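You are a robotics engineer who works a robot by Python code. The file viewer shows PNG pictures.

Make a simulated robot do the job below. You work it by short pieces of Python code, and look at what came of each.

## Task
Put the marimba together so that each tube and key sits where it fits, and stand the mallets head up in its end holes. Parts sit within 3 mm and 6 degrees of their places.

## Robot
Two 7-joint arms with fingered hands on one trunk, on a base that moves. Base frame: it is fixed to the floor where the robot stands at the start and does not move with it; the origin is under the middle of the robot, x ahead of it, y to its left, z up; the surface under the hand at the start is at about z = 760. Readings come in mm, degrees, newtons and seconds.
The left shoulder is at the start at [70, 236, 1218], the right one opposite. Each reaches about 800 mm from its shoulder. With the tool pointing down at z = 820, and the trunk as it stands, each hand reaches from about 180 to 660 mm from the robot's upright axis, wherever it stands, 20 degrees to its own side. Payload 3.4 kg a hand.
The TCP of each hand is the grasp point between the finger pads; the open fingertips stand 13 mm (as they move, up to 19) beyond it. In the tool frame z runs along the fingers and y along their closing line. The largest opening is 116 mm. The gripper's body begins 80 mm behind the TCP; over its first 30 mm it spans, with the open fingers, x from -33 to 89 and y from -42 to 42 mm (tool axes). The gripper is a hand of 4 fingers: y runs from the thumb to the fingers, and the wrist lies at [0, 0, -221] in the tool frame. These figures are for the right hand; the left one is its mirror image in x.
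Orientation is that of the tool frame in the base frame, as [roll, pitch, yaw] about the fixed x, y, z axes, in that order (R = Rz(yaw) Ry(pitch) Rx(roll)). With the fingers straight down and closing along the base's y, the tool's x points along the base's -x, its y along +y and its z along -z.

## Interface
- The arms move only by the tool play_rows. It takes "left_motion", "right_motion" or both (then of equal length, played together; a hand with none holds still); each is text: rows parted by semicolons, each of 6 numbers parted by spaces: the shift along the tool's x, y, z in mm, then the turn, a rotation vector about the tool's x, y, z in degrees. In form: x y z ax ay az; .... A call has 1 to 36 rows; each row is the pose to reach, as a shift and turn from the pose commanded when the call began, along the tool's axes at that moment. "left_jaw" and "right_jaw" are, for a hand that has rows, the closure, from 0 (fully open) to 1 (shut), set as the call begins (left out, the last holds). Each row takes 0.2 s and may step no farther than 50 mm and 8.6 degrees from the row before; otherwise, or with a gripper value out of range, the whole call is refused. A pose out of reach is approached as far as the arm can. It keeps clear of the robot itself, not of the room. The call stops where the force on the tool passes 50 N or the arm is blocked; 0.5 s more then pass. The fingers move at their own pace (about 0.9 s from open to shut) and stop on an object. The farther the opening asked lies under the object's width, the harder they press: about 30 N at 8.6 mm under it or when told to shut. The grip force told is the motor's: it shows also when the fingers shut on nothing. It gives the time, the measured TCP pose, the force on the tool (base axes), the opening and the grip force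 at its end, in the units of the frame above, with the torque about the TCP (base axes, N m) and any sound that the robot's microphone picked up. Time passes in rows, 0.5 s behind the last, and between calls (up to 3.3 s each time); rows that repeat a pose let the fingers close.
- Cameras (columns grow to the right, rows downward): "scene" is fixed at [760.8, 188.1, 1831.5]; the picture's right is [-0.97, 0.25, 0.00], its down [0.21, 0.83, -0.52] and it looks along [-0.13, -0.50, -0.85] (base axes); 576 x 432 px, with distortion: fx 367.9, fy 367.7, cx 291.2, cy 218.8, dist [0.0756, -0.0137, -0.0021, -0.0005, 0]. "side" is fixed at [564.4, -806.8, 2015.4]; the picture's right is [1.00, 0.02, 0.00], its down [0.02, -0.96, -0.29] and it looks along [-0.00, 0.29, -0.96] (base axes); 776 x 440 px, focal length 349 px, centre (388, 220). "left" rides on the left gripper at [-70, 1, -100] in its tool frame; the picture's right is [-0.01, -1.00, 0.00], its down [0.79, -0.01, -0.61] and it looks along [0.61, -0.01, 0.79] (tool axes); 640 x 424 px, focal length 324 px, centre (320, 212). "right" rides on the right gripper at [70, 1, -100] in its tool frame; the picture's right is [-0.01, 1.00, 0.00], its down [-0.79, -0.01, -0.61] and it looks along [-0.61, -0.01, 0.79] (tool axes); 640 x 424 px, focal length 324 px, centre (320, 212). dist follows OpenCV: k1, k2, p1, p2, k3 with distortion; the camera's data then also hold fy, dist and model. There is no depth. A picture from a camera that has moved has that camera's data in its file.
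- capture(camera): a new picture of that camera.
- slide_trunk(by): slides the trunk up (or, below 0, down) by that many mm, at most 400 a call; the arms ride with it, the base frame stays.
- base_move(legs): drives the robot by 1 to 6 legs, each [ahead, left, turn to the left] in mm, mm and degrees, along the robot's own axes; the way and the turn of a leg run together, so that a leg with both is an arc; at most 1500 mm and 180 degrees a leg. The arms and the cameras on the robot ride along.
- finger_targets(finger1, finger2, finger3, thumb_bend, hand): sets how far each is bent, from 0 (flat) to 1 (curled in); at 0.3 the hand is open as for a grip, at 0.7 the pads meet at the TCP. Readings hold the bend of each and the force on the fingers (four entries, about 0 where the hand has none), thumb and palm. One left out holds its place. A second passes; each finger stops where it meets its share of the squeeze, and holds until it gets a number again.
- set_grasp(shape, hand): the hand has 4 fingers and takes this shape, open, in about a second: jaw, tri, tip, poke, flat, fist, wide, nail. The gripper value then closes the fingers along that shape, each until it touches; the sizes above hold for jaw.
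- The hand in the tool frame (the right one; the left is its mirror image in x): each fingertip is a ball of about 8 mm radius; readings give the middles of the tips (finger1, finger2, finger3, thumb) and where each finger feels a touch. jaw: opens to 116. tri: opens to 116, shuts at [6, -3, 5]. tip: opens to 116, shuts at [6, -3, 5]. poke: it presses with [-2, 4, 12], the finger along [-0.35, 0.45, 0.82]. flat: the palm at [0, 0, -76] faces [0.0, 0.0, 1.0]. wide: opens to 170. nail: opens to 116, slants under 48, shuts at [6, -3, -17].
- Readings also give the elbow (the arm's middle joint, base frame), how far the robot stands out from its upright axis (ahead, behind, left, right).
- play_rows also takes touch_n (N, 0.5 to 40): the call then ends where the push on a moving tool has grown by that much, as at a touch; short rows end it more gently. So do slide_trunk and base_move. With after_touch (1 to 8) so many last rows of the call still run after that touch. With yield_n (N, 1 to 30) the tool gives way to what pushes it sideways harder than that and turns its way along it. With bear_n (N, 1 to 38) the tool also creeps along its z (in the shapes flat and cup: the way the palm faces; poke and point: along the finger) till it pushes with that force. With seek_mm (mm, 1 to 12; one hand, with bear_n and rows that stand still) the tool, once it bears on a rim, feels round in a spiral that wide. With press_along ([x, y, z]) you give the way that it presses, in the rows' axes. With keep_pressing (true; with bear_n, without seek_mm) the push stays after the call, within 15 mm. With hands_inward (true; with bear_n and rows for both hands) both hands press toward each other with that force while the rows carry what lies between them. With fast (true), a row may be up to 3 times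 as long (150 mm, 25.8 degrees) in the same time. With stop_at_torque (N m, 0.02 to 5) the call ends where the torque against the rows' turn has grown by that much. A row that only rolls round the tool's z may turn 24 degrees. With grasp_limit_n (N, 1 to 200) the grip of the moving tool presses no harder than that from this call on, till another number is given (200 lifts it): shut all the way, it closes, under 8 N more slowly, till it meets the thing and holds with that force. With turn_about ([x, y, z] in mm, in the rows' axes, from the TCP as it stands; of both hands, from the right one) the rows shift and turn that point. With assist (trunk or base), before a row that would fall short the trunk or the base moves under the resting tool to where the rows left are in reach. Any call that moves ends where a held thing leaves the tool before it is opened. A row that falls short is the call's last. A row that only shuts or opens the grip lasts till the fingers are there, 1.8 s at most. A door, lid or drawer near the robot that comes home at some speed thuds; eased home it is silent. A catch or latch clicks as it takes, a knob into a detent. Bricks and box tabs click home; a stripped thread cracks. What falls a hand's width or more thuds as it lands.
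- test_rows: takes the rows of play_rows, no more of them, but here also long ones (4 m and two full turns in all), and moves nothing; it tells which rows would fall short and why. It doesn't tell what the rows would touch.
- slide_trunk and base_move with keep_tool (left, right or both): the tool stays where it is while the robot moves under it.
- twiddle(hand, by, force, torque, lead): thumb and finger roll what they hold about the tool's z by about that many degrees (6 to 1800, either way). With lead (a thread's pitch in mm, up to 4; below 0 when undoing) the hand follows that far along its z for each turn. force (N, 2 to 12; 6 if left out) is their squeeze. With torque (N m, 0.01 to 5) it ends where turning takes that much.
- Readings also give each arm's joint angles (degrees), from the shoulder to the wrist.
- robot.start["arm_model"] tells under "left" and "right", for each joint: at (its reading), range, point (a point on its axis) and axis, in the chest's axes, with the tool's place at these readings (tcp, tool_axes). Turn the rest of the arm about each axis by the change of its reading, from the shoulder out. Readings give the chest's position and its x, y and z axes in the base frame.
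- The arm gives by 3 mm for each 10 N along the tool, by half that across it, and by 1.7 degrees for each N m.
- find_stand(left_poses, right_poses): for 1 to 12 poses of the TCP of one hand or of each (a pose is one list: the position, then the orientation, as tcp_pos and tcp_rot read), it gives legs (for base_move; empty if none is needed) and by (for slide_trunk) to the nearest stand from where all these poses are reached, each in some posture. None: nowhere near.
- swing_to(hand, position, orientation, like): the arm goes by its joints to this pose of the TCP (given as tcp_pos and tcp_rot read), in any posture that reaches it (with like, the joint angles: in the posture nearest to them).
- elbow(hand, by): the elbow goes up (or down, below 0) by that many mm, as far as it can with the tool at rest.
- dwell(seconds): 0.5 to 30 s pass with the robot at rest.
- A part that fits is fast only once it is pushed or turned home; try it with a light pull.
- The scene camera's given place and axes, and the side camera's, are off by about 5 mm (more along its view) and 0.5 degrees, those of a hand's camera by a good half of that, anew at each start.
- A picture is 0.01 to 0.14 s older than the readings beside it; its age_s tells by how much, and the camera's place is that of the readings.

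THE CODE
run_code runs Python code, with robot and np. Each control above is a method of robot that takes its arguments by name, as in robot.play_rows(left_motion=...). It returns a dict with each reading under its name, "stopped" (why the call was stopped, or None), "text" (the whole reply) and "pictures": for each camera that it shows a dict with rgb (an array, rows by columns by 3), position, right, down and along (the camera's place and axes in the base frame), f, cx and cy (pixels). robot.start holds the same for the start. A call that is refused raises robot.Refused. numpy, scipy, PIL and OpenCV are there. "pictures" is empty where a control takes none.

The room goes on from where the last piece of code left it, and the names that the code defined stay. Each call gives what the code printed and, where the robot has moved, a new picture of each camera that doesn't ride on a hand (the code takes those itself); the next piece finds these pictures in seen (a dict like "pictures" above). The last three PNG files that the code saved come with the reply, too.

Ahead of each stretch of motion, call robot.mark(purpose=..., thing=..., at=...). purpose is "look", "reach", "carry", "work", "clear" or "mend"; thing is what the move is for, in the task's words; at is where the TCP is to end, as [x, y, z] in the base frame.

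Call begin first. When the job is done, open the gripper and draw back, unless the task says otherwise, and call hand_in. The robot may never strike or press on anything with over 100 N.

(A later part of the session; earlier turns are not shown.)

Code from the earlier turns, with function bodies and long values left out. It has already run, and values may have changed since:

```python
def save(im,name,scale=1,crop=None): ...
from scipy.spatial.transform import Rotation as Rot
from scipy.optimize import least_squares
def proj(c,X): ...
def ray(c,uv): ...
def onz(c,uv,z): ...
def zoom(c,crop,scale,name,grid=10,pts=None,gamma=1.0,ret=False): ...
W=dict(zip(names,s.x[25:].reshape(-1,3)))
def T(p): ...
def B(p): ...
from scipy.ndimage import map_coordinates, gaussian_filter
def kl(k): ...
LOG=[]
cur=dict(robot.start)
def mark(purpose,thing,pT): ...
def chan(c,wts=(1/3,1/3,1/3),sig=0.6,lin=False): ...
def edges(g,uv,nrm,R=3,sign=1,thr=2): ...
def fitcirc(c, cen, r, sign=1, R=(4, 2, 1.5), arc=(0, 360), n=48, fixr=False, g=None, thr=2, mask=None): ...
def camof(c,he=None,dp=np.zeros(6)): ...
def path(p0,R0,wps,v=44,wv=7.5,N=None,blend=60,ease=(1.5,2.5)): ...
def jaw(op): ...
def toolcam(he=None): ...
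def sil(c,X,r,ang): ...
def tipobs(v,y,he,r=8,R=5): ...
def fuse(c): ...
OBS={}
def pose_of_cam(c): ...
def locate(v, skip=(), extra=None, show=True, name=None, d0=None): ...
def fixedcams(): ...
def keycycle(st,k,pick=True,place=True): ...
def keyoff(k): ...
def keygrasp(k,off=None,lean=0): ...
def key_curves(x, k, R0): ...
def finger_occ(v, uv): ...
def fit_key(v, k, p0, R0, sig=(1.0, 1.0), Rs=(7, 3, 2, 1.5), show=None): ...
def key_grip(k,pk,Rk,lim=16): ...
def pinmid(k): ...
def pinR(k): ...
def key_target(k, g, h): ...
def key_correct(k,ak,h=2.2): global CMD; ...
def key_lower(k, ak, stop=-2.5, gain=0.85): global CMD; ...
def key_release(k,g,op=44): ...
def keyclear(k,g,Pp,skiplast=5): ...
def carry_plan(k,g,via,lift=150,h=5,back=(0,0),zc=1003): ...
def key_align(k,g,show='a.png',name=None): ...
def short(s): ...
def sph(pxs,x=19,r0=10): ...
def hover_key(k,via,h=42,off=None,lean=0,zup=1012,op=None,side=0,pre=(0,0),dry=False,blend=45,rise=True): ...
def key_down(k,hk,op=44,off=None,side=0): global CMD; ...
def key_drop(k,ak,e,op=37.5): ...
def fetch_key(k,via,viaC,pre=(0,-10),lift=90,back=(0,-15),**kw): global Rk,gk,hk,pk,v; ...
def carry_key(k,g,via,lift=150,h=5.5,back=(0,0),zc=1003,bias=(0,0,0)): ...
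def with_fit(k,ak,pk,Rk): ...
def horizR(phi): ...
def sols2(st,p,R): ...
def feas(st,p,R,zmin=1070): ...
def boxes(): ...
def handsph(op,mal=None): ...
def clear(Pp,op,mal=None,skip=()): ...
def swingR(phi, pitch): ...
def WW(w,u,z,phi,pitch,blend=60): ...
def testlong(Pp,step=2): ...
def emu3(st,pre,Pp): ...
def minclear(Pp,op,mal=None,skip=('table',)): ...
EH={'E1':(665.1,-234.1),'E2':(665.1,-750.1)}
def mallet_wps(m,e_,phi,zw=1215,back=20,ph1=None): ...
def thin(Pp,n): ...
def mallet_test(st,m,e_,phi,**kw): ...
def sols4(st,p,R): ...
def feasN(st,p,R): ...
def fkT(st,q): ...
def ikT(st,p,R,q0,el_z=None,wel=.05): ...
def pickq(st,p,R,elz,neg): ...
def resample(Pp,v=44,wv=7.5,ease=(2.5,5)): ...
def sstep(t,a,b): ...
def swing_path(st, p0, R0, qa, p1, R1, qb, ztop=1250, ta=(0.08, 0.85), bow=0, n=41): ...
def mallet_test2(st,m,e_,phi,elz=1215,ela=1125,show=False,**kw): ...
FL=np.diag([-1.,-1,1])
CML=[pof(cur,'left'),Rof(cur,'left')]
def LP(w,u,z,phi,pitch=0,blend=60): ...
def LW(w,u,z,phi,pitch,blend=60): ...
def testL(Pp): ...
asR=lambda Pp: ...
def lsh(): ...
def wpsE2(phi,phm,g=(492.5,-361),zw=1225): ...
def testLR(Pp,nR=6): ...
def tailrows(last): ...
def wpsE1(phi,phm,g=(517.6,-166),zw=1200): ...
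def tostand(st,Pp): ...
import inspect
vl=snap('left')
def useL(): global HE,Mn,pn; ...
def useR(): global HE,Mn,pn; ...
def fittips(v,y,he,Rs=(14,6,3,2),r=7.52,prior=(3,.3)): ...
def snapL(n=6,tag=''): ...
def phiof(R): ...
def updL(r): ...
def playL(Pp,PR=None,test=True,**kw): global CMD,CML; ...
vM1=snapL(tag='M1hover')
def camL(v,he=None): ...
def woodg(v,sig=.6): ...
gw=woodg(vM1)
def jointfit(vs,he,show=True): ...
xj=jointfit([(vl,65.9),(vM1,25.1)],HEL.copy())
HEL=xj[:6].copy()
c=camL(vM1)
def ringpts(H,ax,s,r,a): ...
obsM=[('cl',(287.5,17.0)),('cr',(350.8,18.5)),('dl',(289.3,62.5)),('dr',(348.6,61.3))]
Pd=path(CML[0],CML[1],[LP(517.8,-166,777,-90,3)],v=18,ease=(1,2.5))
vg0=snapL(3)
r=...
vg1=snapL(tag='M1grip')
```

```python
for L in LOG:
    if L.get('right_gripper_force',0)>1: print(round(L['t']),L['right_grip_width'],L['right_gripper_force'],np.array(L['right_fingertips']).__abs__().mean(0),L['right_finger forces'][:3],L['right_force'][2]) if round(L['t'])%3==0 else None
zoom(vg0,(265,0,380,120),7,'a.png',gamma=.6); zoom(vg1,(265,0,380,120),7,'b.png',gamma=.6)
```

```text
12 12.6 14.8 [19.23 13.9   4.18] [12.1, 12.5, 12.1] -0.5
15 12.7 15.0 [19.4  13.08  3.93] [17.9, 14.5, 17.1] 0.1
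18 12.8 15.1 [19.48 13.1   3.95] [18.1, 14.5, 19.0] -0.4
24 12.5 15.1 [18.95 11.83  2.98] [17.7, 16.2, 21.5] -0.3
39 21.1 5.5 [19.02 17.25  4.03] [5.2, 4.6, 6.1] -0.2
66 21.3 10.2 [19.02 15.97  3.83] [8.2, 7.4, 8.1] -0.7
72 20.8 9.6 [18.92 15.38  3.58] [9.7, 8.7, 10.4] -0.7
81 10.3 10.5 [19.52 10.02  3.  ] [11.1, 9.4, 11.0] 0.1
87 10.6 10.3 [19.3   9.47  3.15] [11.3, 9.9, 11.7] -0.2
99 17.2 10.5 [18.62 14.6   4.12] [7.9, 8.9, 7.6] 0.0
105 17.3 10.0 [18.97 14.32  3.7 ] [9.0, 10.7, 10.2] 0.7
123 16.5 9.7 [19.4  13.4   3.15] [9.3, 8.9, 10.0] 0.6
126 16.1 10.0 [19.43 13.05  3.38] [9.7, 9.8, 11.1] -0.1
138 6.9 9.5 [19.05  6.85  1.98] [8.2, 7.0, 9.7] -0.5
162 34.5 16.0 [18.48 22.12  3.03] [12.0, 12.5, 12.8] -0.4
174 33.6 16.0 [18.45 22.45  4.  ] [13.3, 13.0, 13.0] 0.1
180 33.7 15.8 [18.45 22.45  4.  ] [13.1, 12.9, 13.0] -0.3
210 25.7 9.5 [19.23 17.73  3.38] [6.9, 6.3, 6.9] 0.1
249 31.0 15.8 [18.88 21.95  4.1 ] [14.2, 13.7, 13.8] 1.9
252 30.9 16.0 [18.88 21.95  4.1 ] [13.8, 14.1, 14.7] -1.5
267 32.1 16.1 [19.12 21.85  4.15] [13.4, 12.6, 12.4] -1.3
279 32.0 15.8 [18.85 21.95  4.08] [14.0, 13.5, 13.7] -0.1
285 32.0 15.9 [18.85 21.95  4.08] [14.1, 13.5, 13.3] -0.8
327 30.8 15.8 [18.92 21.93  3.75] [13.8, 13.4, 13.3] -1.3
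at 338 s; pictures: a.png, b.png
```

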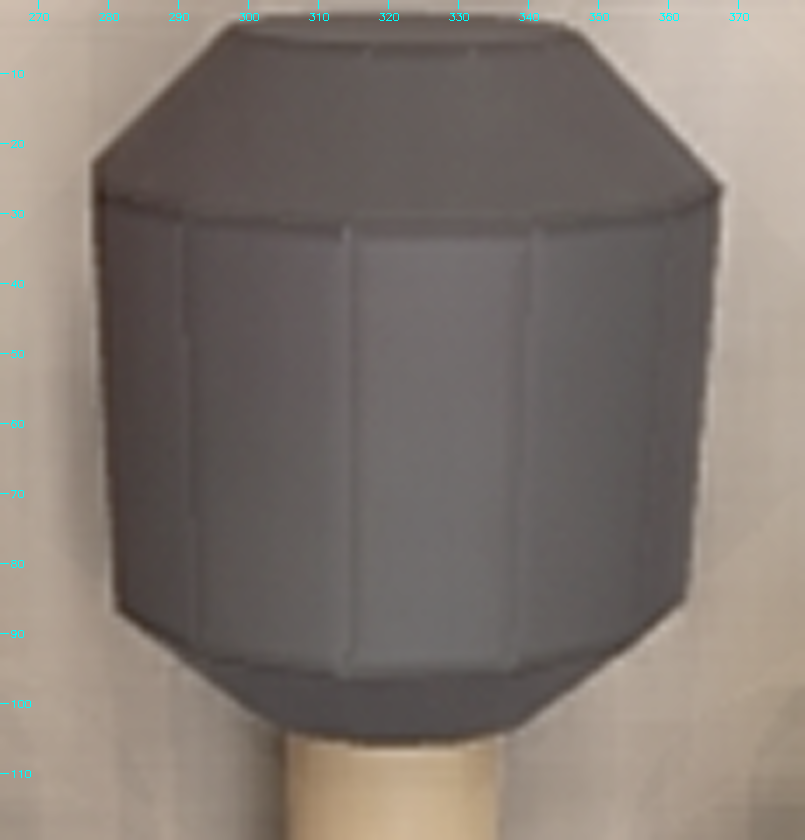

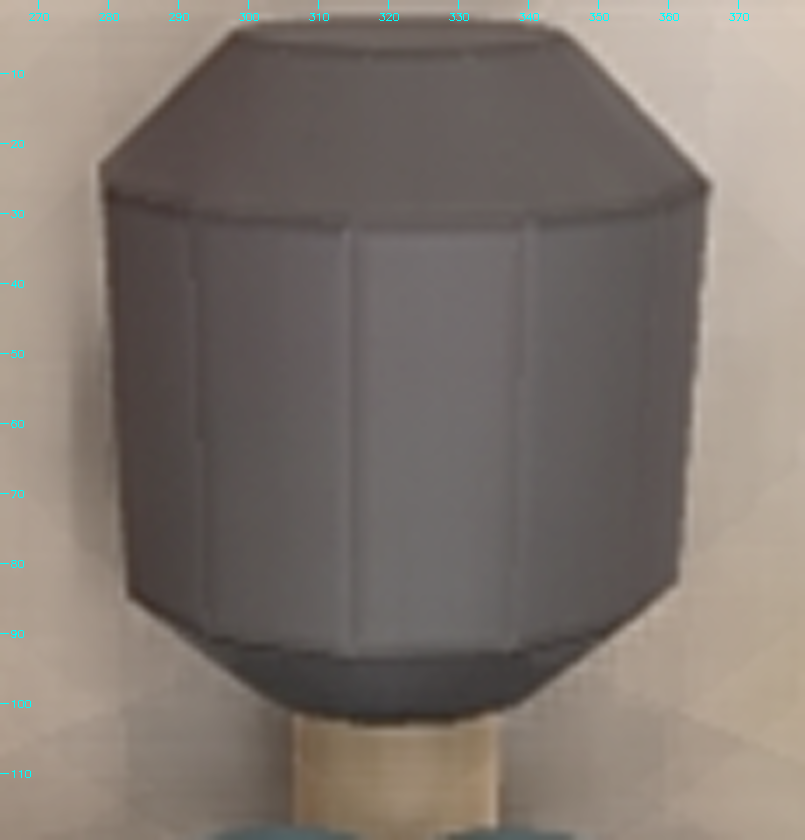

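```python
cs=[camL(v) for v in (vM1,vg0,vg1)]
for c,v in zip(cs,(vM1,vg0,vg1)): print(T(pose_of_cam(c)[0]),T(v['tp']),T(c['position']))
U4=[[(287.5,17.0),(350.8,18.5),(289.3,62.5),(348.6,61.3)],[(277.3,22.8),(367.3,26.0),(280.5,85.8),(362.0,84.5)],[(278.5,23.0),(365.7,25.8),(282.4,84.2),(361.0,82.0)]]
for j in (0,2):
    wd=[np.linalg.norm(np.subtract(U[j+1],U[j])) for U in U4]
    mid=[np.mean([U[j],U[j+1]],0) for U in U4]
    def res(x):
        X=B(x[:3]); o=[]
        for c,m,w_ in zip(cs,mid,wd):
            d=(X-c['position'])@c['along']; o+=list((proj(c,X)-m)/1.5)+[(x[3]*324.3/d-w_)/.3]
        return o
    s=least_squares(res,[517,-217,775,25]); print(s.x,np.round(s.fun,1))
for y in (120,170,230,300):
    uv=np.array([[305+(y-110)*.03,y],[335.7-(y-110)*.055,y]]); e,ok,b=edges(chan(vg0,(1,0,0),.5),uv,np.array([[1.,0],[-1,0]]),3,1,1)
    c=cs[1]; m=e.mean(0); zz=762+12.6-7.9*np.clip((T(onz(c,m,771))[1]+208.9)/158,0,1); X=T(onz(c,m,zz)); d=(B(X)-c['position'])@c['along']
    print(y,e[:,0],ok,X,'dia %.2f'%((e[1,0]-e[0,0])*d/324.3))
```

```text
[ 516.15 -165.16  823.19] [ 516.52 -165.24  823.5 ] [ 517.85 -225.01  924.95]
[ 517.48 -164.09  778.69] [ 517.58 -164.33  778.9 ] [ 519.26 -223.94  880.45]
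[ 517.38 -164.65  782.94] [ 517.18 -165.    783.5 ] [ 518.82 -224.52  884.69]
[ 517.58 -217.2   779.05   24.53] [-0.9  0.2  0.4  0.5 -0.5  1.5  0.2  0.3 -1.8]
[ 517.5  -200.78  775.72   25.11] [-0.8  0.5 -0.   0.6 -0.5  0.2 -0.   0.1 -0.2]
120 [305.88 335.41] [ True  True] [ 517.79 -189.    773.56] dia 9.85
170 [307.98 333.41] [ True  True] [ 517.52 -170.03  772.62] dia 9.38
230 [307.55 326.49] [ True  True] [ 518.67 -141.25  771.21] dia 7.99
300 [309.73 327.55] [ True  True] [517.53 -95.19 769.03] dia 9.03
at 338 s; pictures: none, as the robot has not moved
```

```python
mark('mend','first mallet',(517.8,-166.5,775))
a=LP(517.8,-166.5,773.4,-90,2)
Pd=[(CML[0],CML[1]),((CML[0]+a[0])/2,a[1]),(a[0],a[1]),(a[0],a[1])]
r=playL(Pd,left_jaw=jaw(25),grasp_limit_n=6)
print(r['left_fingertips'],r.get('left_touch'),r['left_mean force'])
vg2=snapL(3); save(vg2['rgb'],'a.png',1.2)
```

```text
t 340.7 stop: None | L tcp(T) [ 517.25 -165.19  774.7 ] phi,pitch,roll [-89.79   2.2    0.2 ] | F [-0.05  0.73  2.3 ] open 25.6 grip 0.1 [0.1, 2.2, 0.0, 0.0, 0.0, 0.0] | q [  62   58 -104  121 -123   65 -116] 
   read - commanded [-0.55  1.31  1.3 ] [-0.2   0.2   0.21]
Traceback (most recent call last):
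  File "code170", line 6, in <module>
    print(r['left_fingertips'],r.get('left_touch'),r['left_mean force'])
                                                   ~^^^^^^^^^^^^^^^^^^^
KeyError: 'left_mean force'
at 341 s; pictures: scene, side
```

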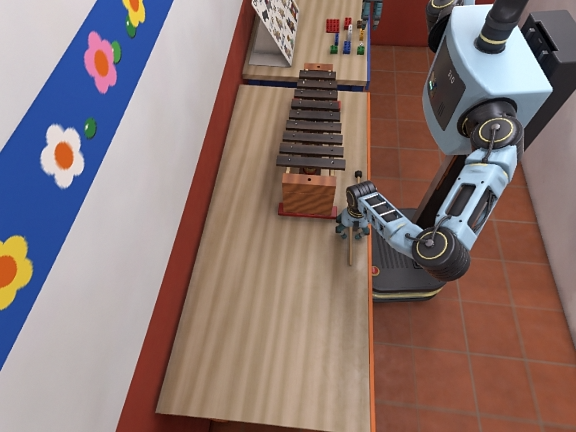

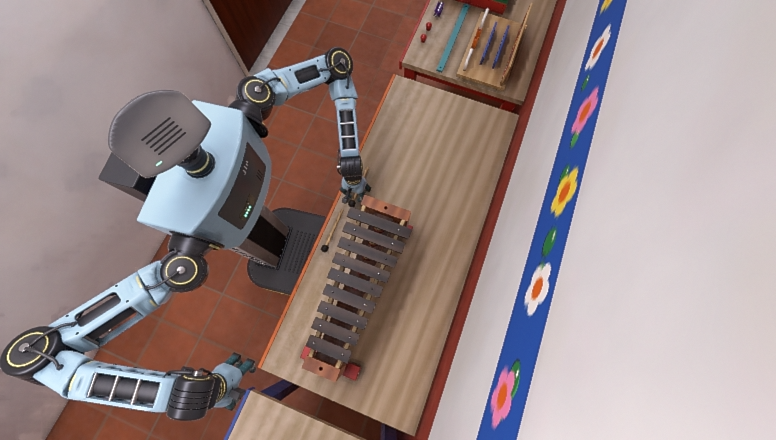

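```python
print(cur['left_fingertips'],cur.get('left_touch'))
vg2=snapL(3); save(vg2['rgb'],'a.png',1.2)
mark('reach','first mallet',(517.5,-166,774.5))
r=playL([(CML[0],CML[1])],left_jaw=1.0,grasp_limit_n=6)
print(r['left_fingertips'],r.get('left_touch'),r.get('left_mean force'))
vg3=snapL(6,'M1grip'); save(vg3['rgb'],'b.png',1.5)
```

```text
[[-19.2, 20.6, 5.0], [18.3, 20.8, 4.7], [18.5, -20.8, 5.0], [-19.1, -19.7, 4.5]] [None, [22.7, 23.4, 14.4], None, None]
t 342.3 stop: None | L tcp(T) [ 517.34 -165.16  774.6 ] phi,pitch,roll [-89.99   2.1    0.1 ] | F [ 0.57 -0.11  1.5 ] open 6.9 grip 5.6 [5.1, 6.9, 5.4, 0.0, 4.7, 0.0] | q [  62   58 -104  121 -123   65 -116] 
   read - commanded [-0.46  1.34  1.2 ] [-0.1   0.1   0.01]
[[-19.0, 10.9, 4.8], [19.2, 12.4, 4.4], [19.2, -9.7, 4.5], [-18.7, -11.2, 3.6]] [[-18.6, 4.4, 4.3], [20.1, 8.1, 7.4], [17.5, -3.8, 4.6], [-18.7, -4.6, 4.6]] [0.77, -0.22, 2.43]
at 342 s; pictures: scene, side, a.png, b.png
```

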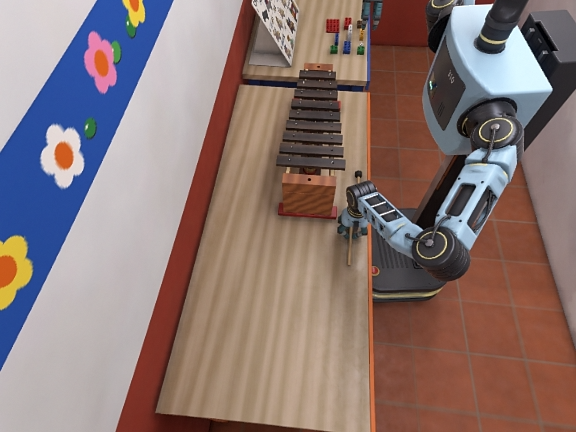

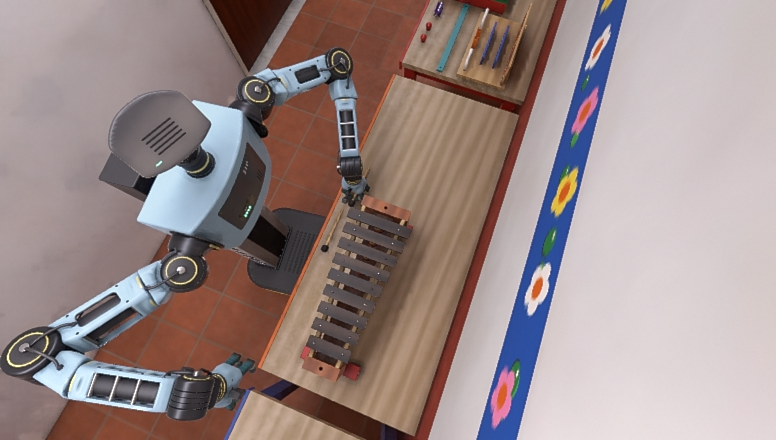

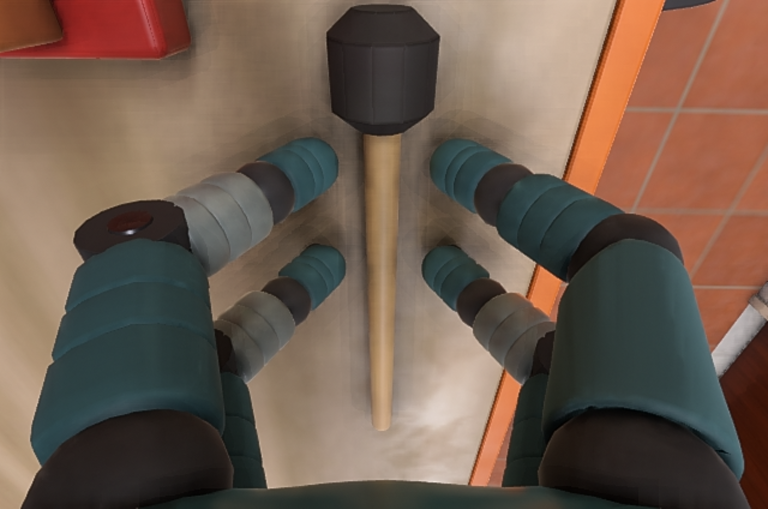

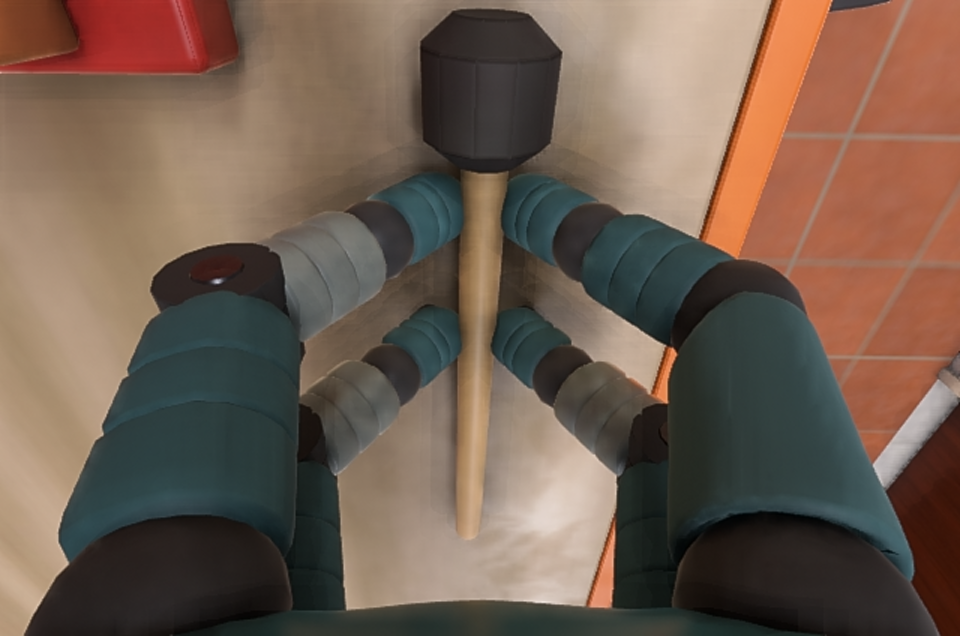

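```python
def wE1(phi,phm,zend=1082,g=(517.6,-166),zw=1200):
    a=np.radians(phi); wr=np.array(EH['E1'])-225.3*np.array([np.cos(a),np.sin(a)])
    return [LP(g[0],g[1]+4,850,-90,2,45),LW(g[0],g[1]+45,1120,-90+.4*(phm+90),15,70),LW(.5*(g[0]+wr[0]),wr[1]+10,zw,phm,55,70),LW(wr[0]-5,wr[1]+12,1160,.5*(phm+phi),82,50),LW(*wr,1112,phi,90,25),LW(*wr,zend,phi,90)]
for phi in (-45,-50,-55,-60):
    Pp=path(CML[0],CML[1],wE1(phi,-70),ease=(3,5)); print(phi,len(Pp),minclear(asR(Pp),8,mal=43),testL(Pp+tailrows(Pp[-1])))
Pp=path(CML[0],CML[1],wE1(-50,-70),ease=(3,5))
for (p,R),l in zip(Pp,clear(asR(Pp),8,mal=43).split('\n')): print(l.split('L')[0],l.split('  ')[-1],phiof(R).round(0),'foot',T(p+R@FL@[-118,0,4.5]).round(0))
```

```text
-45 20 12.100000000000477 ok
-50 20 12.100000000000477 ok
-55 20 12.100000000000477 ok
-60 19 12.100000000000477 ok
[ 518. -166.  781.] wrist [ 518. -158. 1001.]  0 head-table [-90.   2.   0.] foot [518. -48. 772.]
[ 518. -165.  802.] wrist [ 518. -157. 1023.]  21 head-table [-90.   2.   0.] foot [518. -47. 793.]
[ 518. -164.  837.] wrist [ 518. -156. 1058.]  28 finger-big [-90.   2.   0.] foot [518. -46. 829.]
[ 521. -168.  871.] wrist [ 518. -142. 1090.]  29 finger-big [-87.   7.  -0.] foot [515. -51. 852.]
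[ 527. -177.  903.] wrist [ 520. -127. 1119.]  25 finger-big [-83.  13.  -0.] foot [513. -63. 872.]
[ 534. -184.  931.] wrist [ 521. -112. 1140.]  21 finger-big [-81.  19.  -0.] foot [517. -76. 888.]
[ 542. -190.  955.] wrist [ 519.  -95. 1153.]  22 finger-big [-79.  26.  -1.] foot [522. -88. 898.]
[ 551. -198.  983.] wrist [ 519.  -81. 1167.]  37 finger-big [-77.  33.  -1.] foot [ 530. -104.  914.]
[ 560. -205. 1012.] wrist [ 519.  -69. 1180.]  49 finger-big [-74.  40.  -1.] foot [ 538. -121.  932.]
[ 570. -212. 1038.] wrist [ 519.  -58. 1188.]  59 stick-big [-72.  47.  -1.] foot [ 547. -139.  948.]
[ 579. -218. 1059.] wrist [ 518.  -49. 1188.]  56 stick-big [-70.  54.  -0.] foot [ 557. -157.  961.]
[ 590. -225. 1082.] wrist [ 516.  -46. 1189.]  47 stick-big [-68.  61.  -0.] foot [ 571. -175.  977.]
[ 602. -230. 1100.] wrist [ 515.  -44. 1183.]  43 stick-big [-65.  68.  -1.] foot [ 586. -193.  989.]
[ 613. -234. 1112.] wrist [ 514.  -44. 1170.]  45 stick-big [-63.  75.  -0.] foot [ 601. -210.  997.]
[ 623. -236. 1120.] wrist [ 514.  -46. 1152.]  50 stick-big [-60.  82.  -0.] foot [ 617. -225. 1002.]
[ 643. -235. 1121.] wrist [ 517.  -54. 1137.]  50 stick-rails [-55.  86.  -0.] foot [ 641. -232. 1003.]
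[ 654. -233. 1113.] wrist [ 516.  -60. 1117.]  41 stick-rails [-51.  89.  -0.] foot [ 656. -234.  995.]
[ 661. -231. 1099.] wrist [ 519.  -62. 1099.]  29 stick-rails [-50.  90.  -0.] foot [ 664. -235.  981.]
[ 662. -231. 1086.] wrist [ 520.  -62. 1086.]  16 stick-big [-50.  90.  -0.] foot [ 665. -234.  968.]
[ 662. -231. 1082.] wrist [ 520.  -62. 1082.]  12 stick-big [-50.  90.  -0.] foot [ 665. -234.  964.]
at 342 s; pictures: scene, side
```

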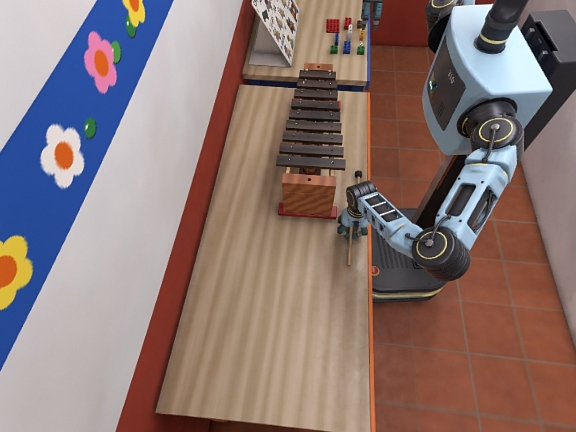

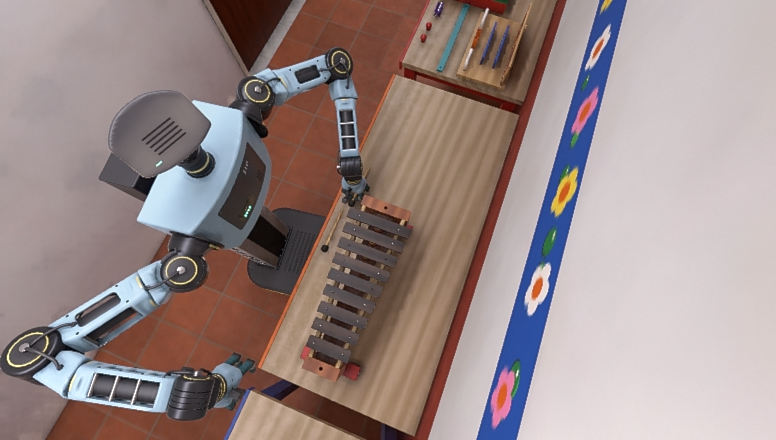

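```python
mark('carry','first mallet',T(Pp[-1][0]))
r=playL(Pp)
print(r['left_fingertips'],r.get('left_touch'))
vE1=snapL(8,'E1hover'); save(vE1['rgb'],'a.png',1.5); zoom(vE1,(270,310,370,410),8,'b.png',gamma=.8)
fc=fixedcams(); zoom(fc['scene'],(280,120,350,200),10,'c.png',pts=proj(fc['scene'],W['E1']))
```

```text
t 348.0 stop: None | L tcp(T) [ 661.35 -231.46 1081.2 ] phi,pitch,roll [-49.98  89.89  -0.17] | F [ 0.12  0.26 -1.1 ] open 7.5 grip 6.3 [5.0, 5.0, 5.3, 0.0, 4.7, 0.0] | q [ -10   34    1  128  -82   42 -145] 
   read - commanded [-0.98 -0.66 -0.8 ] [ 0.19 -0.05  0.02]
[[-19.1, 10.1, 4.9], [18.3, 13.0, 3.5], [19.2, -10.0, 3.9], [-18.7, -11.2, 3.6]] [[-17.4, 5.1, 4.1], [19.9, 6.2, 4.9], [18.3, -3.8, 3.6], [-19.4, -4.5, 3.7]]
at 348 s; pictures: scene, side, a.png, b.png, c.png
```

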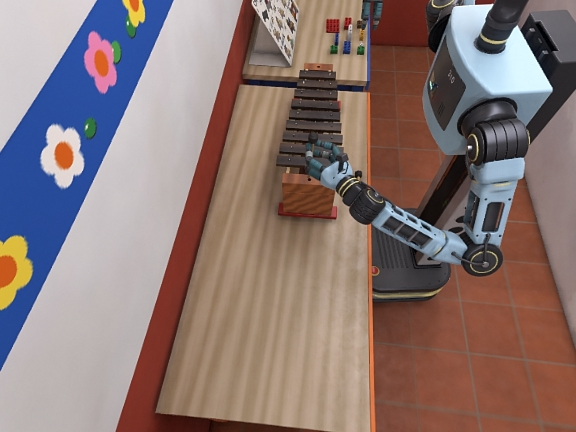

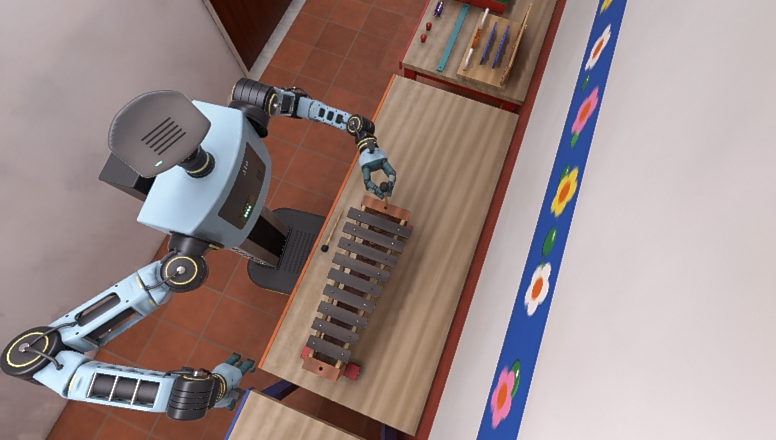

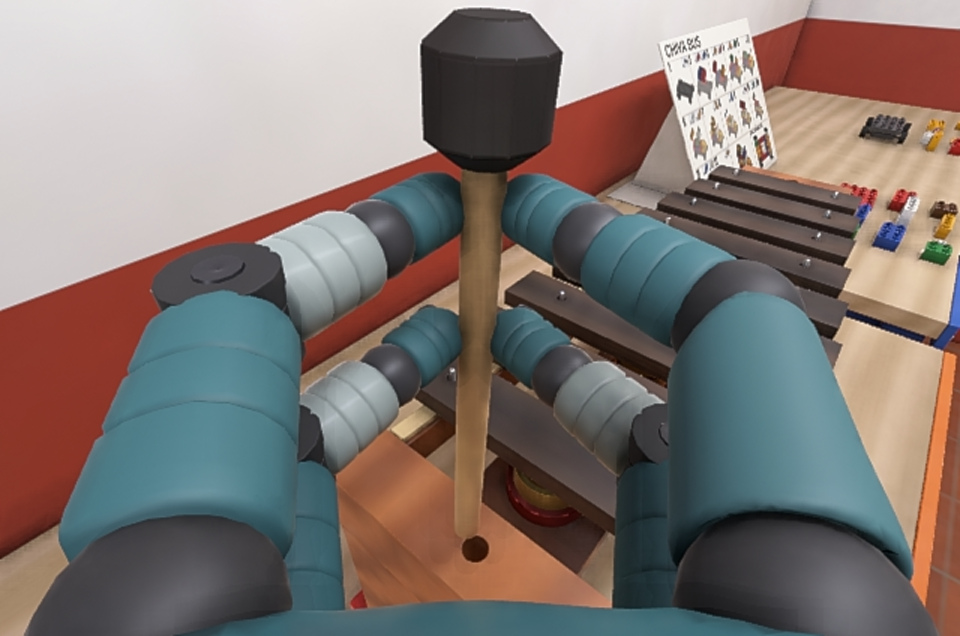

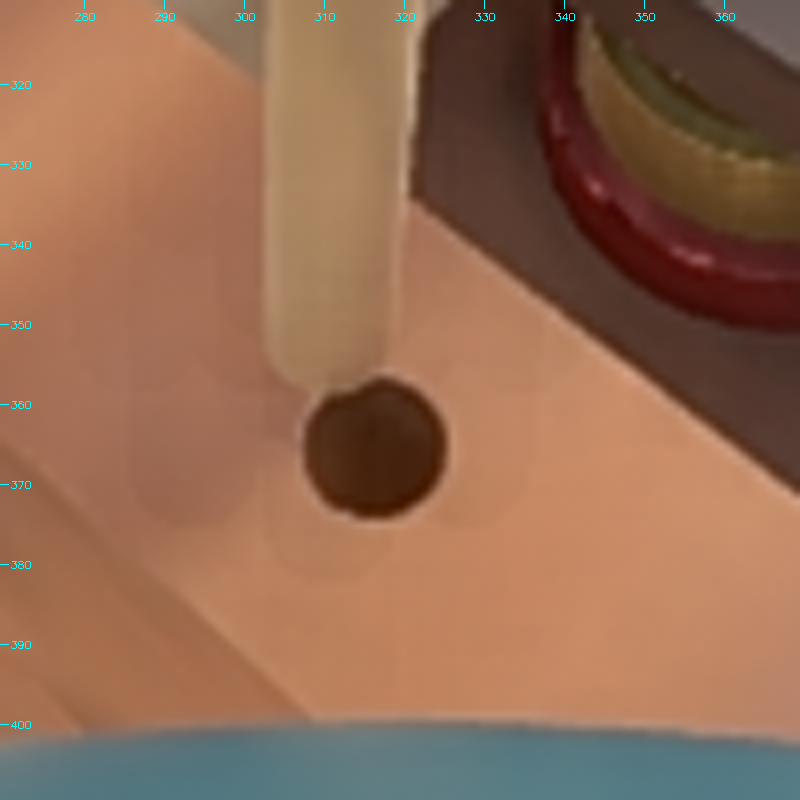

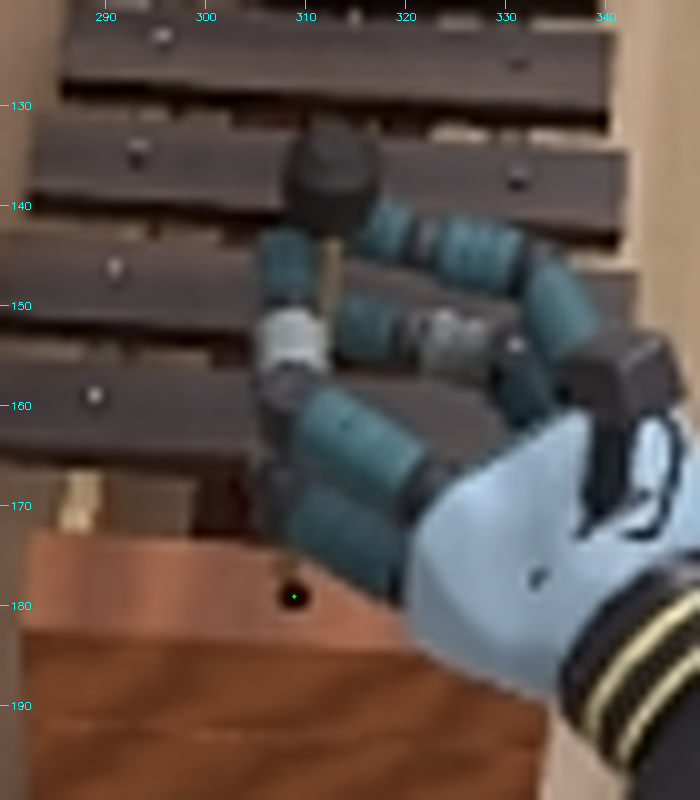

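```python
p,R,c=locate(vE1,skip=('M1','M2'),name='L_E1')
print(T(p),phiof(R@FL),{k:np.round(proj(c,W[k])-u,2) for k,u in OBS['L_E1'].items()})
h=fitcirc(c,chan(vE1),W['E1'],5.5,sign=1,mask=lambda uv:uv[:,1]>360) if False else None
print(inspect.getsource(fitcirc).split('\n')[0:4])
ims=[]
for v,cr in [(vM1,(297,275,337,305)),(vg0,(298,335,338,365)),(vg2,(298,338,338,368)),(vg3,(292,338,332,368)),(vE1,(292,338,332,368))]:
    ims.append(zoom(v,cr,10,None,grid=5,ret=True))
ims.append(np.zeros_like(ims[0])); save(np.vstack([np.hstack(ims[:3]),np.hstack(ims[3:])]),'a.png')
save(np.hstack([zoom(v,(270,0,385,125),5,None,gamma=.6,ret=True) for v in (vg3,vE1)]),'b.png')
zoom(fc['side'],(365,172,405,217),16,'c.png',pts=proj(fc['side'],W['E1']))
```

```text
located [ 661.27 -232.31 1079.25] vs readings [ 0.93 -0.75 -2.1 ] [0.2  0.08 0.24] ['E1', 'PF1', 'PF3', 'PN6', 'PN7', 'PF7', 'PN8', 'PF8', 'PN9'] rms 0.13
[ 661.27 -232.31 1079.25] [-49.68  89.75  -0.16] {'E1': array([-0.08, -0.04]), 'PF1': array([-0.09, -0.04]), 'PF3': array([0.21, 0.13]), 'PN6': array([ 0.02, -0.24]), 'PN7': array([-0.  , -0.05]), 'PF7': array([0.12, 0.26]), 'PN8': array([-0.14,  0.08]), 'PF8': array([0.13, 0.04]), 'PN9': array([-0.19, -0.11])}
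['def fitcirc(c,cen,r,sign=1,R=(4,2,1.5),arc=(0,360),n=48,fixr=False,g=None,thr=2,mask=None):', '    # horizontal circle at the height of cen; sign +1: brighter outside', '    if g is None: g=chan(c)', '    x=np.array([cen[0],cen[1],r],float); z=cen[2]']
at 348 s; pictures: a.png, b.png, c.png
```

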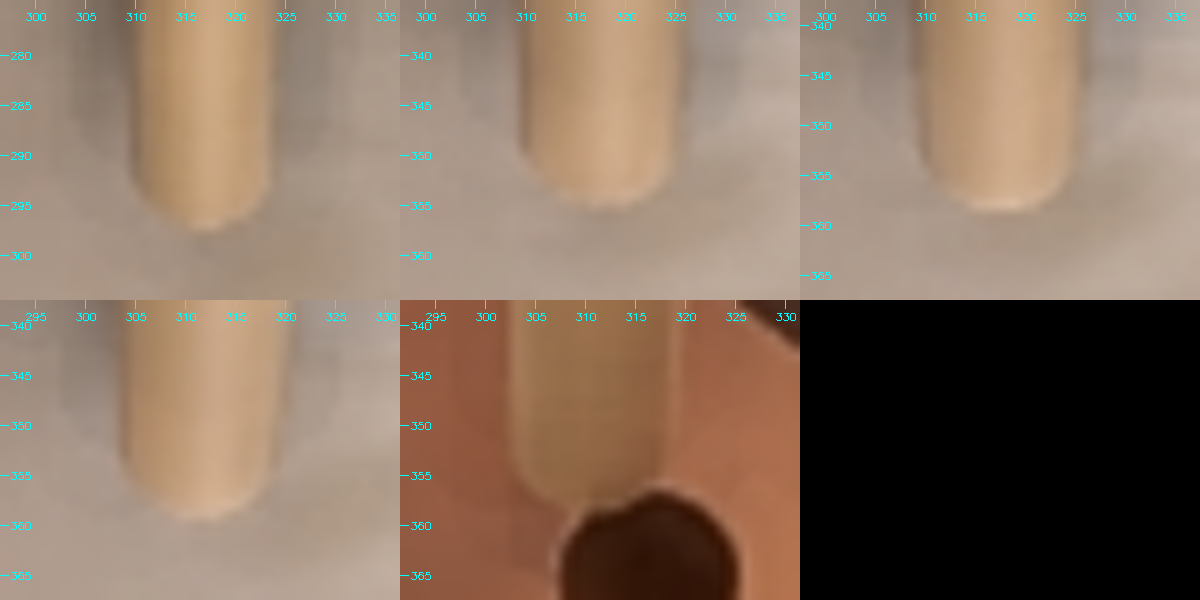

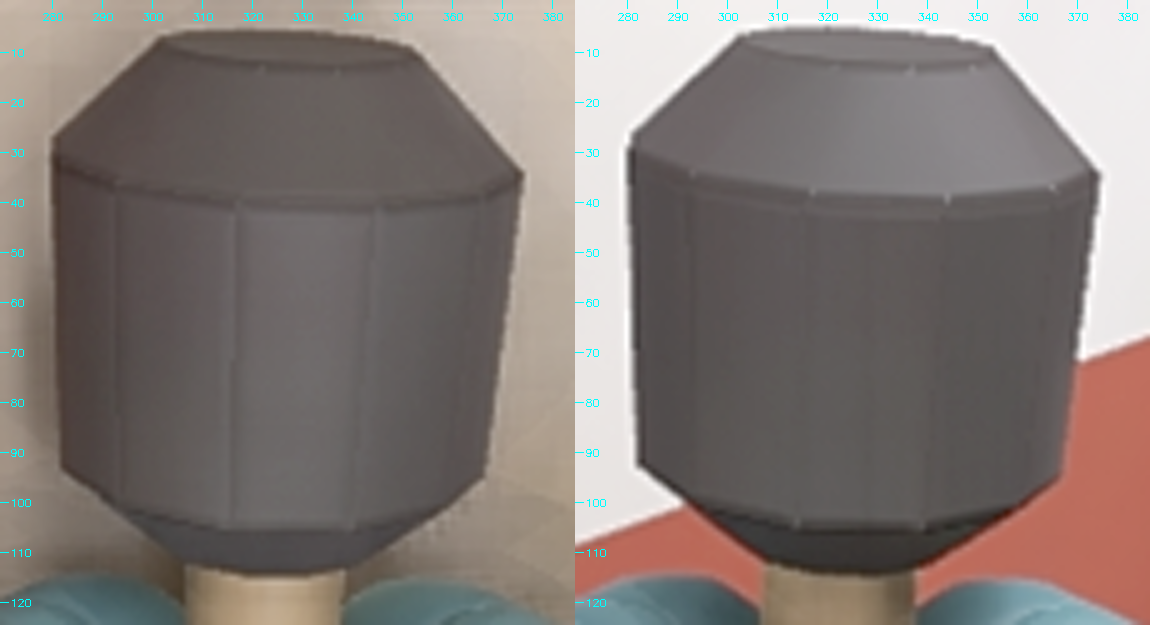

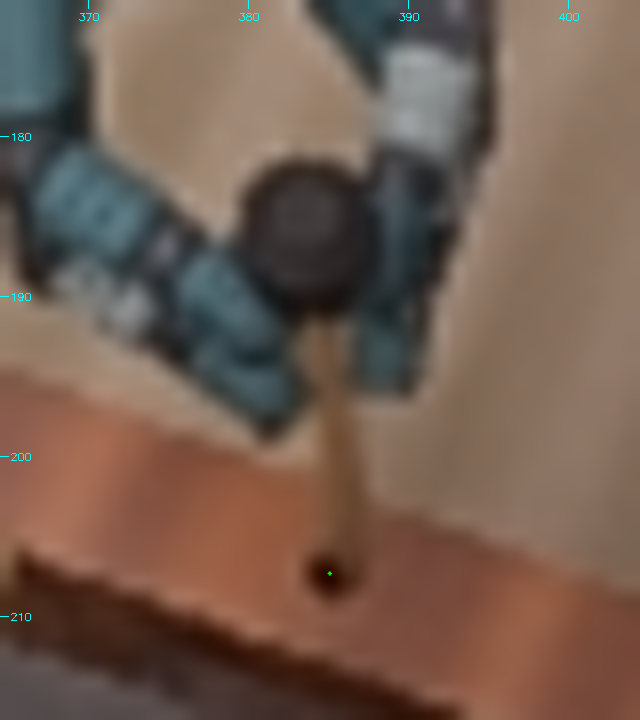

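```python
RS=4.55
ftop={'vM1':(317,297.5),'vg0':(317.5,355.3),'vg2':(317.5,358.6),'vg3':(311.5,359.5)}
for k,uv in ftop.items():
    v=globals()[k]; cc=camL(v); X=onz(cc,uv,762+2*RS); pp,RR=pose_of_cam(cc); print(k,T(X),'foot centre in tool',RR.T@(X-[0,0,RS]-pp))
def headfit(tc,U):
    # U: upper-left, upper-right, lower-left, lower-right corners of the head's barrel -> centre in the camera's frame
    out=[]
    for j in (0,2):
        w_=np.linalg.norm(np.subtract(U[j+1],U[j])); m=np.mean([U[j],U[j+1]],0); d=ray(tc,m); dep=25.2*324.3/w_
        out.append(tc['position']+d*dep/(d@tc['along']))
    return out
tc=toolcam()
Uh={'vM1':U4[0],'vg0':U4[1],'vg3':[(279.5,27.0),(374.0,33.7),(281.5,92.8),(366.2,94.3)],'vE1':[(280.2,26.5),(374.3,33.8),(282.0,92.5),(366.5,94.3)]}
for k,U in Uh.items():
    v=globals()[k]; cc=camL(v) if k!='vE1' else c; pp,RR=pose_of_cam(cc); a_,b_=headfit(tc,U); print(k,a_,b_,'table',T(pp+RR@a_),T(pp+RR@b_))
hc=fitcirc(c,W['E1'],5.5,mask=lambda uv:(uv[:,1]>360.5)|(uv[:,0]>316)); print(T(hc['cen']),hc['r'],hc['rms'],hc['uv'])
print('hole in tool',R.T@(W['E1']-p))
for xf in (-114,-116,-118,-120,-122):
    d=ray(tc,(310.4,358.6)); X=tc['position']+d*(xf-tc['position'][0])/d[0]+[0,0,RS]; Xw=p+R@X
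    print(xf,X,T(Xw),'side',proj(fc['side'],Xw),'scene',proj(fc['scene'],Xw))
print(proj(fc['side'],W['E1']),proj(fc['scene'],W['E1']))
```

```text
vM1 [516.78 -49.82 771.1 ] foot centre in tool [-118.38   -1.15   49.98]
vg0 [517.76 -50.4  771.1 ] foot centre in tool [-114.19   -0.79    5.65]
vg2 [517.31 -51.02 771.1 ] foot centre in tool [-114.67   -0.79    3.99]
vg3 [521.03 -50.44 771.1 ] foot centre in tool [-115.1    -4.23    3.69]
vM1 [49.08 -0.73 51.36] [33.03 -0.71 50.12] table [ 517.04 -217.08  774.71] [ 516.96 -200.99  775.03]
vg0 [52.49 -0.02  5.83] [36.16 -0.15  5.38] table [ 517.72 -216.83  775.86] [ 517.78 -200.5   775.38]
vg3 [51.89  1.1  -0.28] [35.29  0.59 -0.05] table [ 516.09 -217.19  776.63] [ 516.57 -200.61  775.8 ]
vE1 [51.88  1.24  0.12] [35.26  0.71  0.2 ] table [ 660.44 -233.48 1131.13] [ 660.88 -233.1  1114.51]
[ 665.11 -234.13  947.46] 5.568465668378815 0.044718178796006654 [316.41 365.38]
hole in tool [-131.78   -1.43    4.46]
-114 [-114.     -4.85    3.73] [ 667.29 -231.42  965.25] side [385.96 205.  ] scene [308.32 176.13]
-116 [-116.     -4.89    4.81] [ 668.02 -232.22  963.24] side [386.09 205.5 ] scene [308.06 176.32]
-118 [-118.     -4.93    5.89] [ 668.75 -233.01  961.24] side [386.22 206.  ] scene [307.81 176.5 ]
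-120 [-120.     -4.97    6.98] [ 669.48 -233.8   959.23] side [386.35 206.5 ] scene [307.56 176.69]
-122 [-122.     -5.01    8.06] [ 670.21 -234.59  957.23] side [386.48 207.  ] scene [307.32 176.87]
[385.09 207.31] [308.89 179.1 ]
at 348 s; pictures: none, as the robot has not moved
```

```python
FT=np.array([-114.6,-4.86,4.05]); HD=np.array([43.6,1.0,1.3])
def upright(p,R,hole,h):
    ax=R@(HD-FT); ax/=np.linalg.norm(ax); rv=np.cross(ax,[0,0,1.]); dR=Rot.from_rotvec(rv/np.linalg.norm(rv)*np.arcsin(np.linalg.norm(rv))).as_matrix()
    R2=dR@R; p2=hole+[0,0,h]-R2@FT
    return (CML[0]+p2-p,dR@CML[1]),np.degrees(np.linalg.norm(rv))
tg,ang=upright(p,R,W['E1'],3.5); print(T(tg[0]),phiof(tg[1]),ang)
Pp=path(CML[0],CML[1],[(tg[0]+[0,0,7],tg[1],4),(tg[0],tg[1],0)],v=8,wv=1.5,ease=(1,2)); print(len(Pp))
mark('carry','first mallet',T(tg[0]))
r=playL(Pp)
vE1b=snapL(8,'E1low'); zoom(vE1b,(290,330,345,385),14,'a.png',gamma=.8,grid=5)
p,R,c=locate(vE1b,skip=('M1','M2','E1'),name='L_E1b'); print('foot',T(p+R@FT-W['E1']),'hole in tool',R.T@(W['E1']-p),proj(c,W['E1']))
```

```text
[ 664.41 -231.43 1068.46] [-49.99  89.27   2.28] 2.3953393298503
4
t 349.4 stop: None | L tcp(T) [ 662.47 -231.91 1069.4 ] phi,pitch,roll [-49.97  89.42   2.12] | F [ 0.43  0.58 -0.8 ] open 7.5 grip 6.0 [5.6, 4.9, 5.2, 0.1, 5.2, 0.0] | q [ -10   33    0  127  -81   42 -145] 
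   read - commanded [-1.94 -0.48  0.94] [-0.01 -0.22  0.02]
   located [ 663.12 -232.93 1066.5 ] vs readings [ 0.52 -0.89 -3.43] [ 0.16 -0.21  0.18] ['PF3', 'PN5', 'PN6', 'PF6', 'PN7', 'PF7', 'PN8', 'PF8', 'PN9', 'PF9'] rms 0.25
foot [ 0.66 -0.51  4.31] hole in tool [-118.92   -4.83    3.27] [310.64 356.28]
at 349 s; pictures: scene, side, a.png
```

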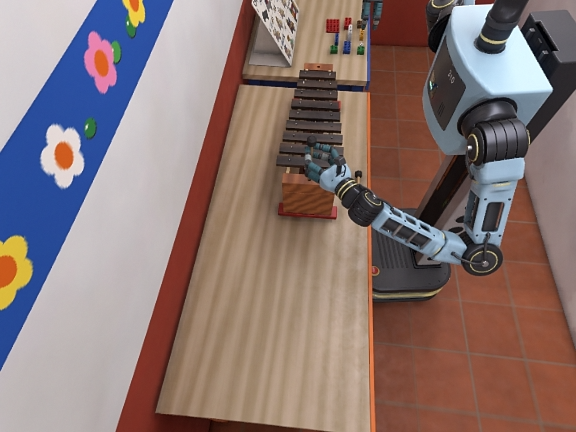

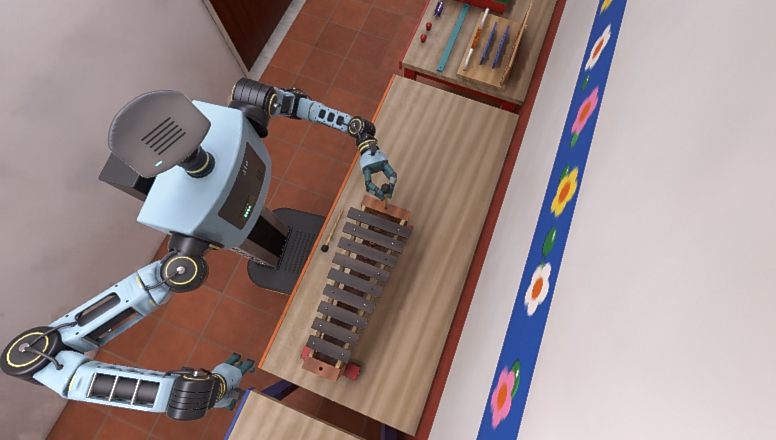

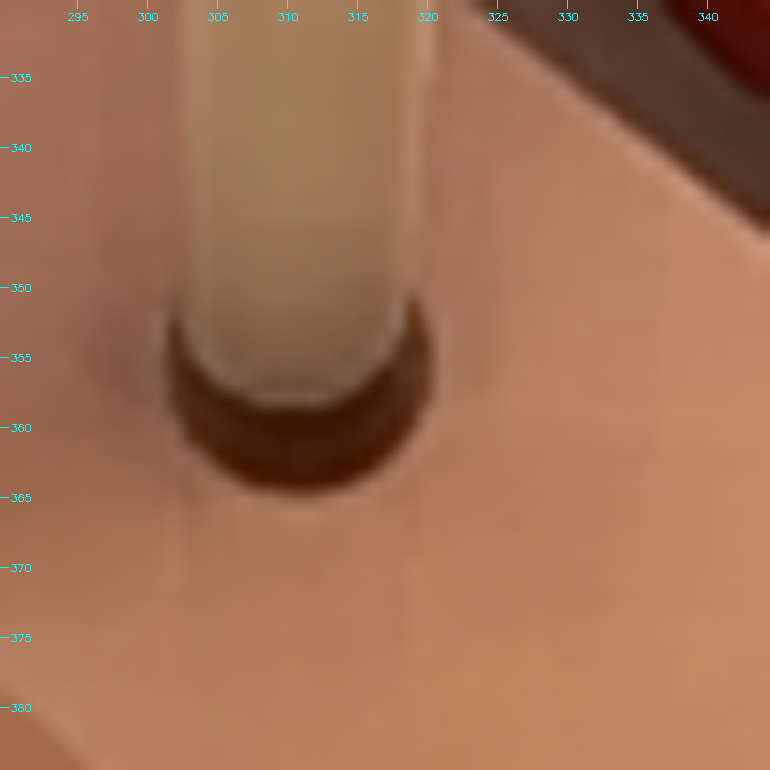

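```python
d=B([-0.7,0.55,0]); 
Pp=[(CML[0]+d+[0,0,-z],CML[1]) for z in [1.5,4,8]+list(range(13,66,5))]
mark('carry','first mallet',T(Pp[-1][0]))
r=playL(Pp,touch_n=2.5)
print(r['left_fingertips'],r['left_moment'])
vE1c=snapL(6,'E1in'); save(vE1c['rgb'],'a.png',1.5)
p,R,c=locate(vE1c,skip=('M1','M2','E1'),name='L_E1c'); print('foot',T(p+R@FT-W['E1']))
```

```text
t 352.7 stop: stopped in row 14 (left hand): the force on the tool changed by as much as was asked; the commanded pose now lies on the row's line, as far along as the tool got | L tcp(T) [ 662.06 -230.78 1019.1 ] phi,pitch,roll [-49.97  89.36   2.21] | F [0.53 0.3  0.2 ] open 7.4 grip 5.7 [5.8, 4.4, 5.5, 0.0, 5.1, 0.0] | q [ -13   29   -1  120  -77   44 -157] 
   (wanted [ 663.71 -230.88 1005.46] )
    ["stopped in row 14 (left hand): the force on the tool changed by as much as was asked; the commanded pose now lies on the row's line, as far along as the tool got"]
[[-19.4, 9.7, 4.1], [18.3, 13.0, 3.5], [18.7, -10.2, 3.9], [-18.7, -11.2, 3.6]] [-0.01, 0.02, -0.04]
   located [ 662.82 -231.72 1017.49] vs readings [ 0.71 -0.76 -1.03] [ 0.24 -0.13  0.27] ['PF1', 'PN3', 'PN4', 'PF4', 'PN5', 'PF5', 'PN6', 'PF6', 'PN7', 'PF7', 'PN8', 'PF8', 'PN9'] rms 0.26
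foot [  0.     0.9  -44.71]
at 353 s; pictures: scene, side, a.png
```

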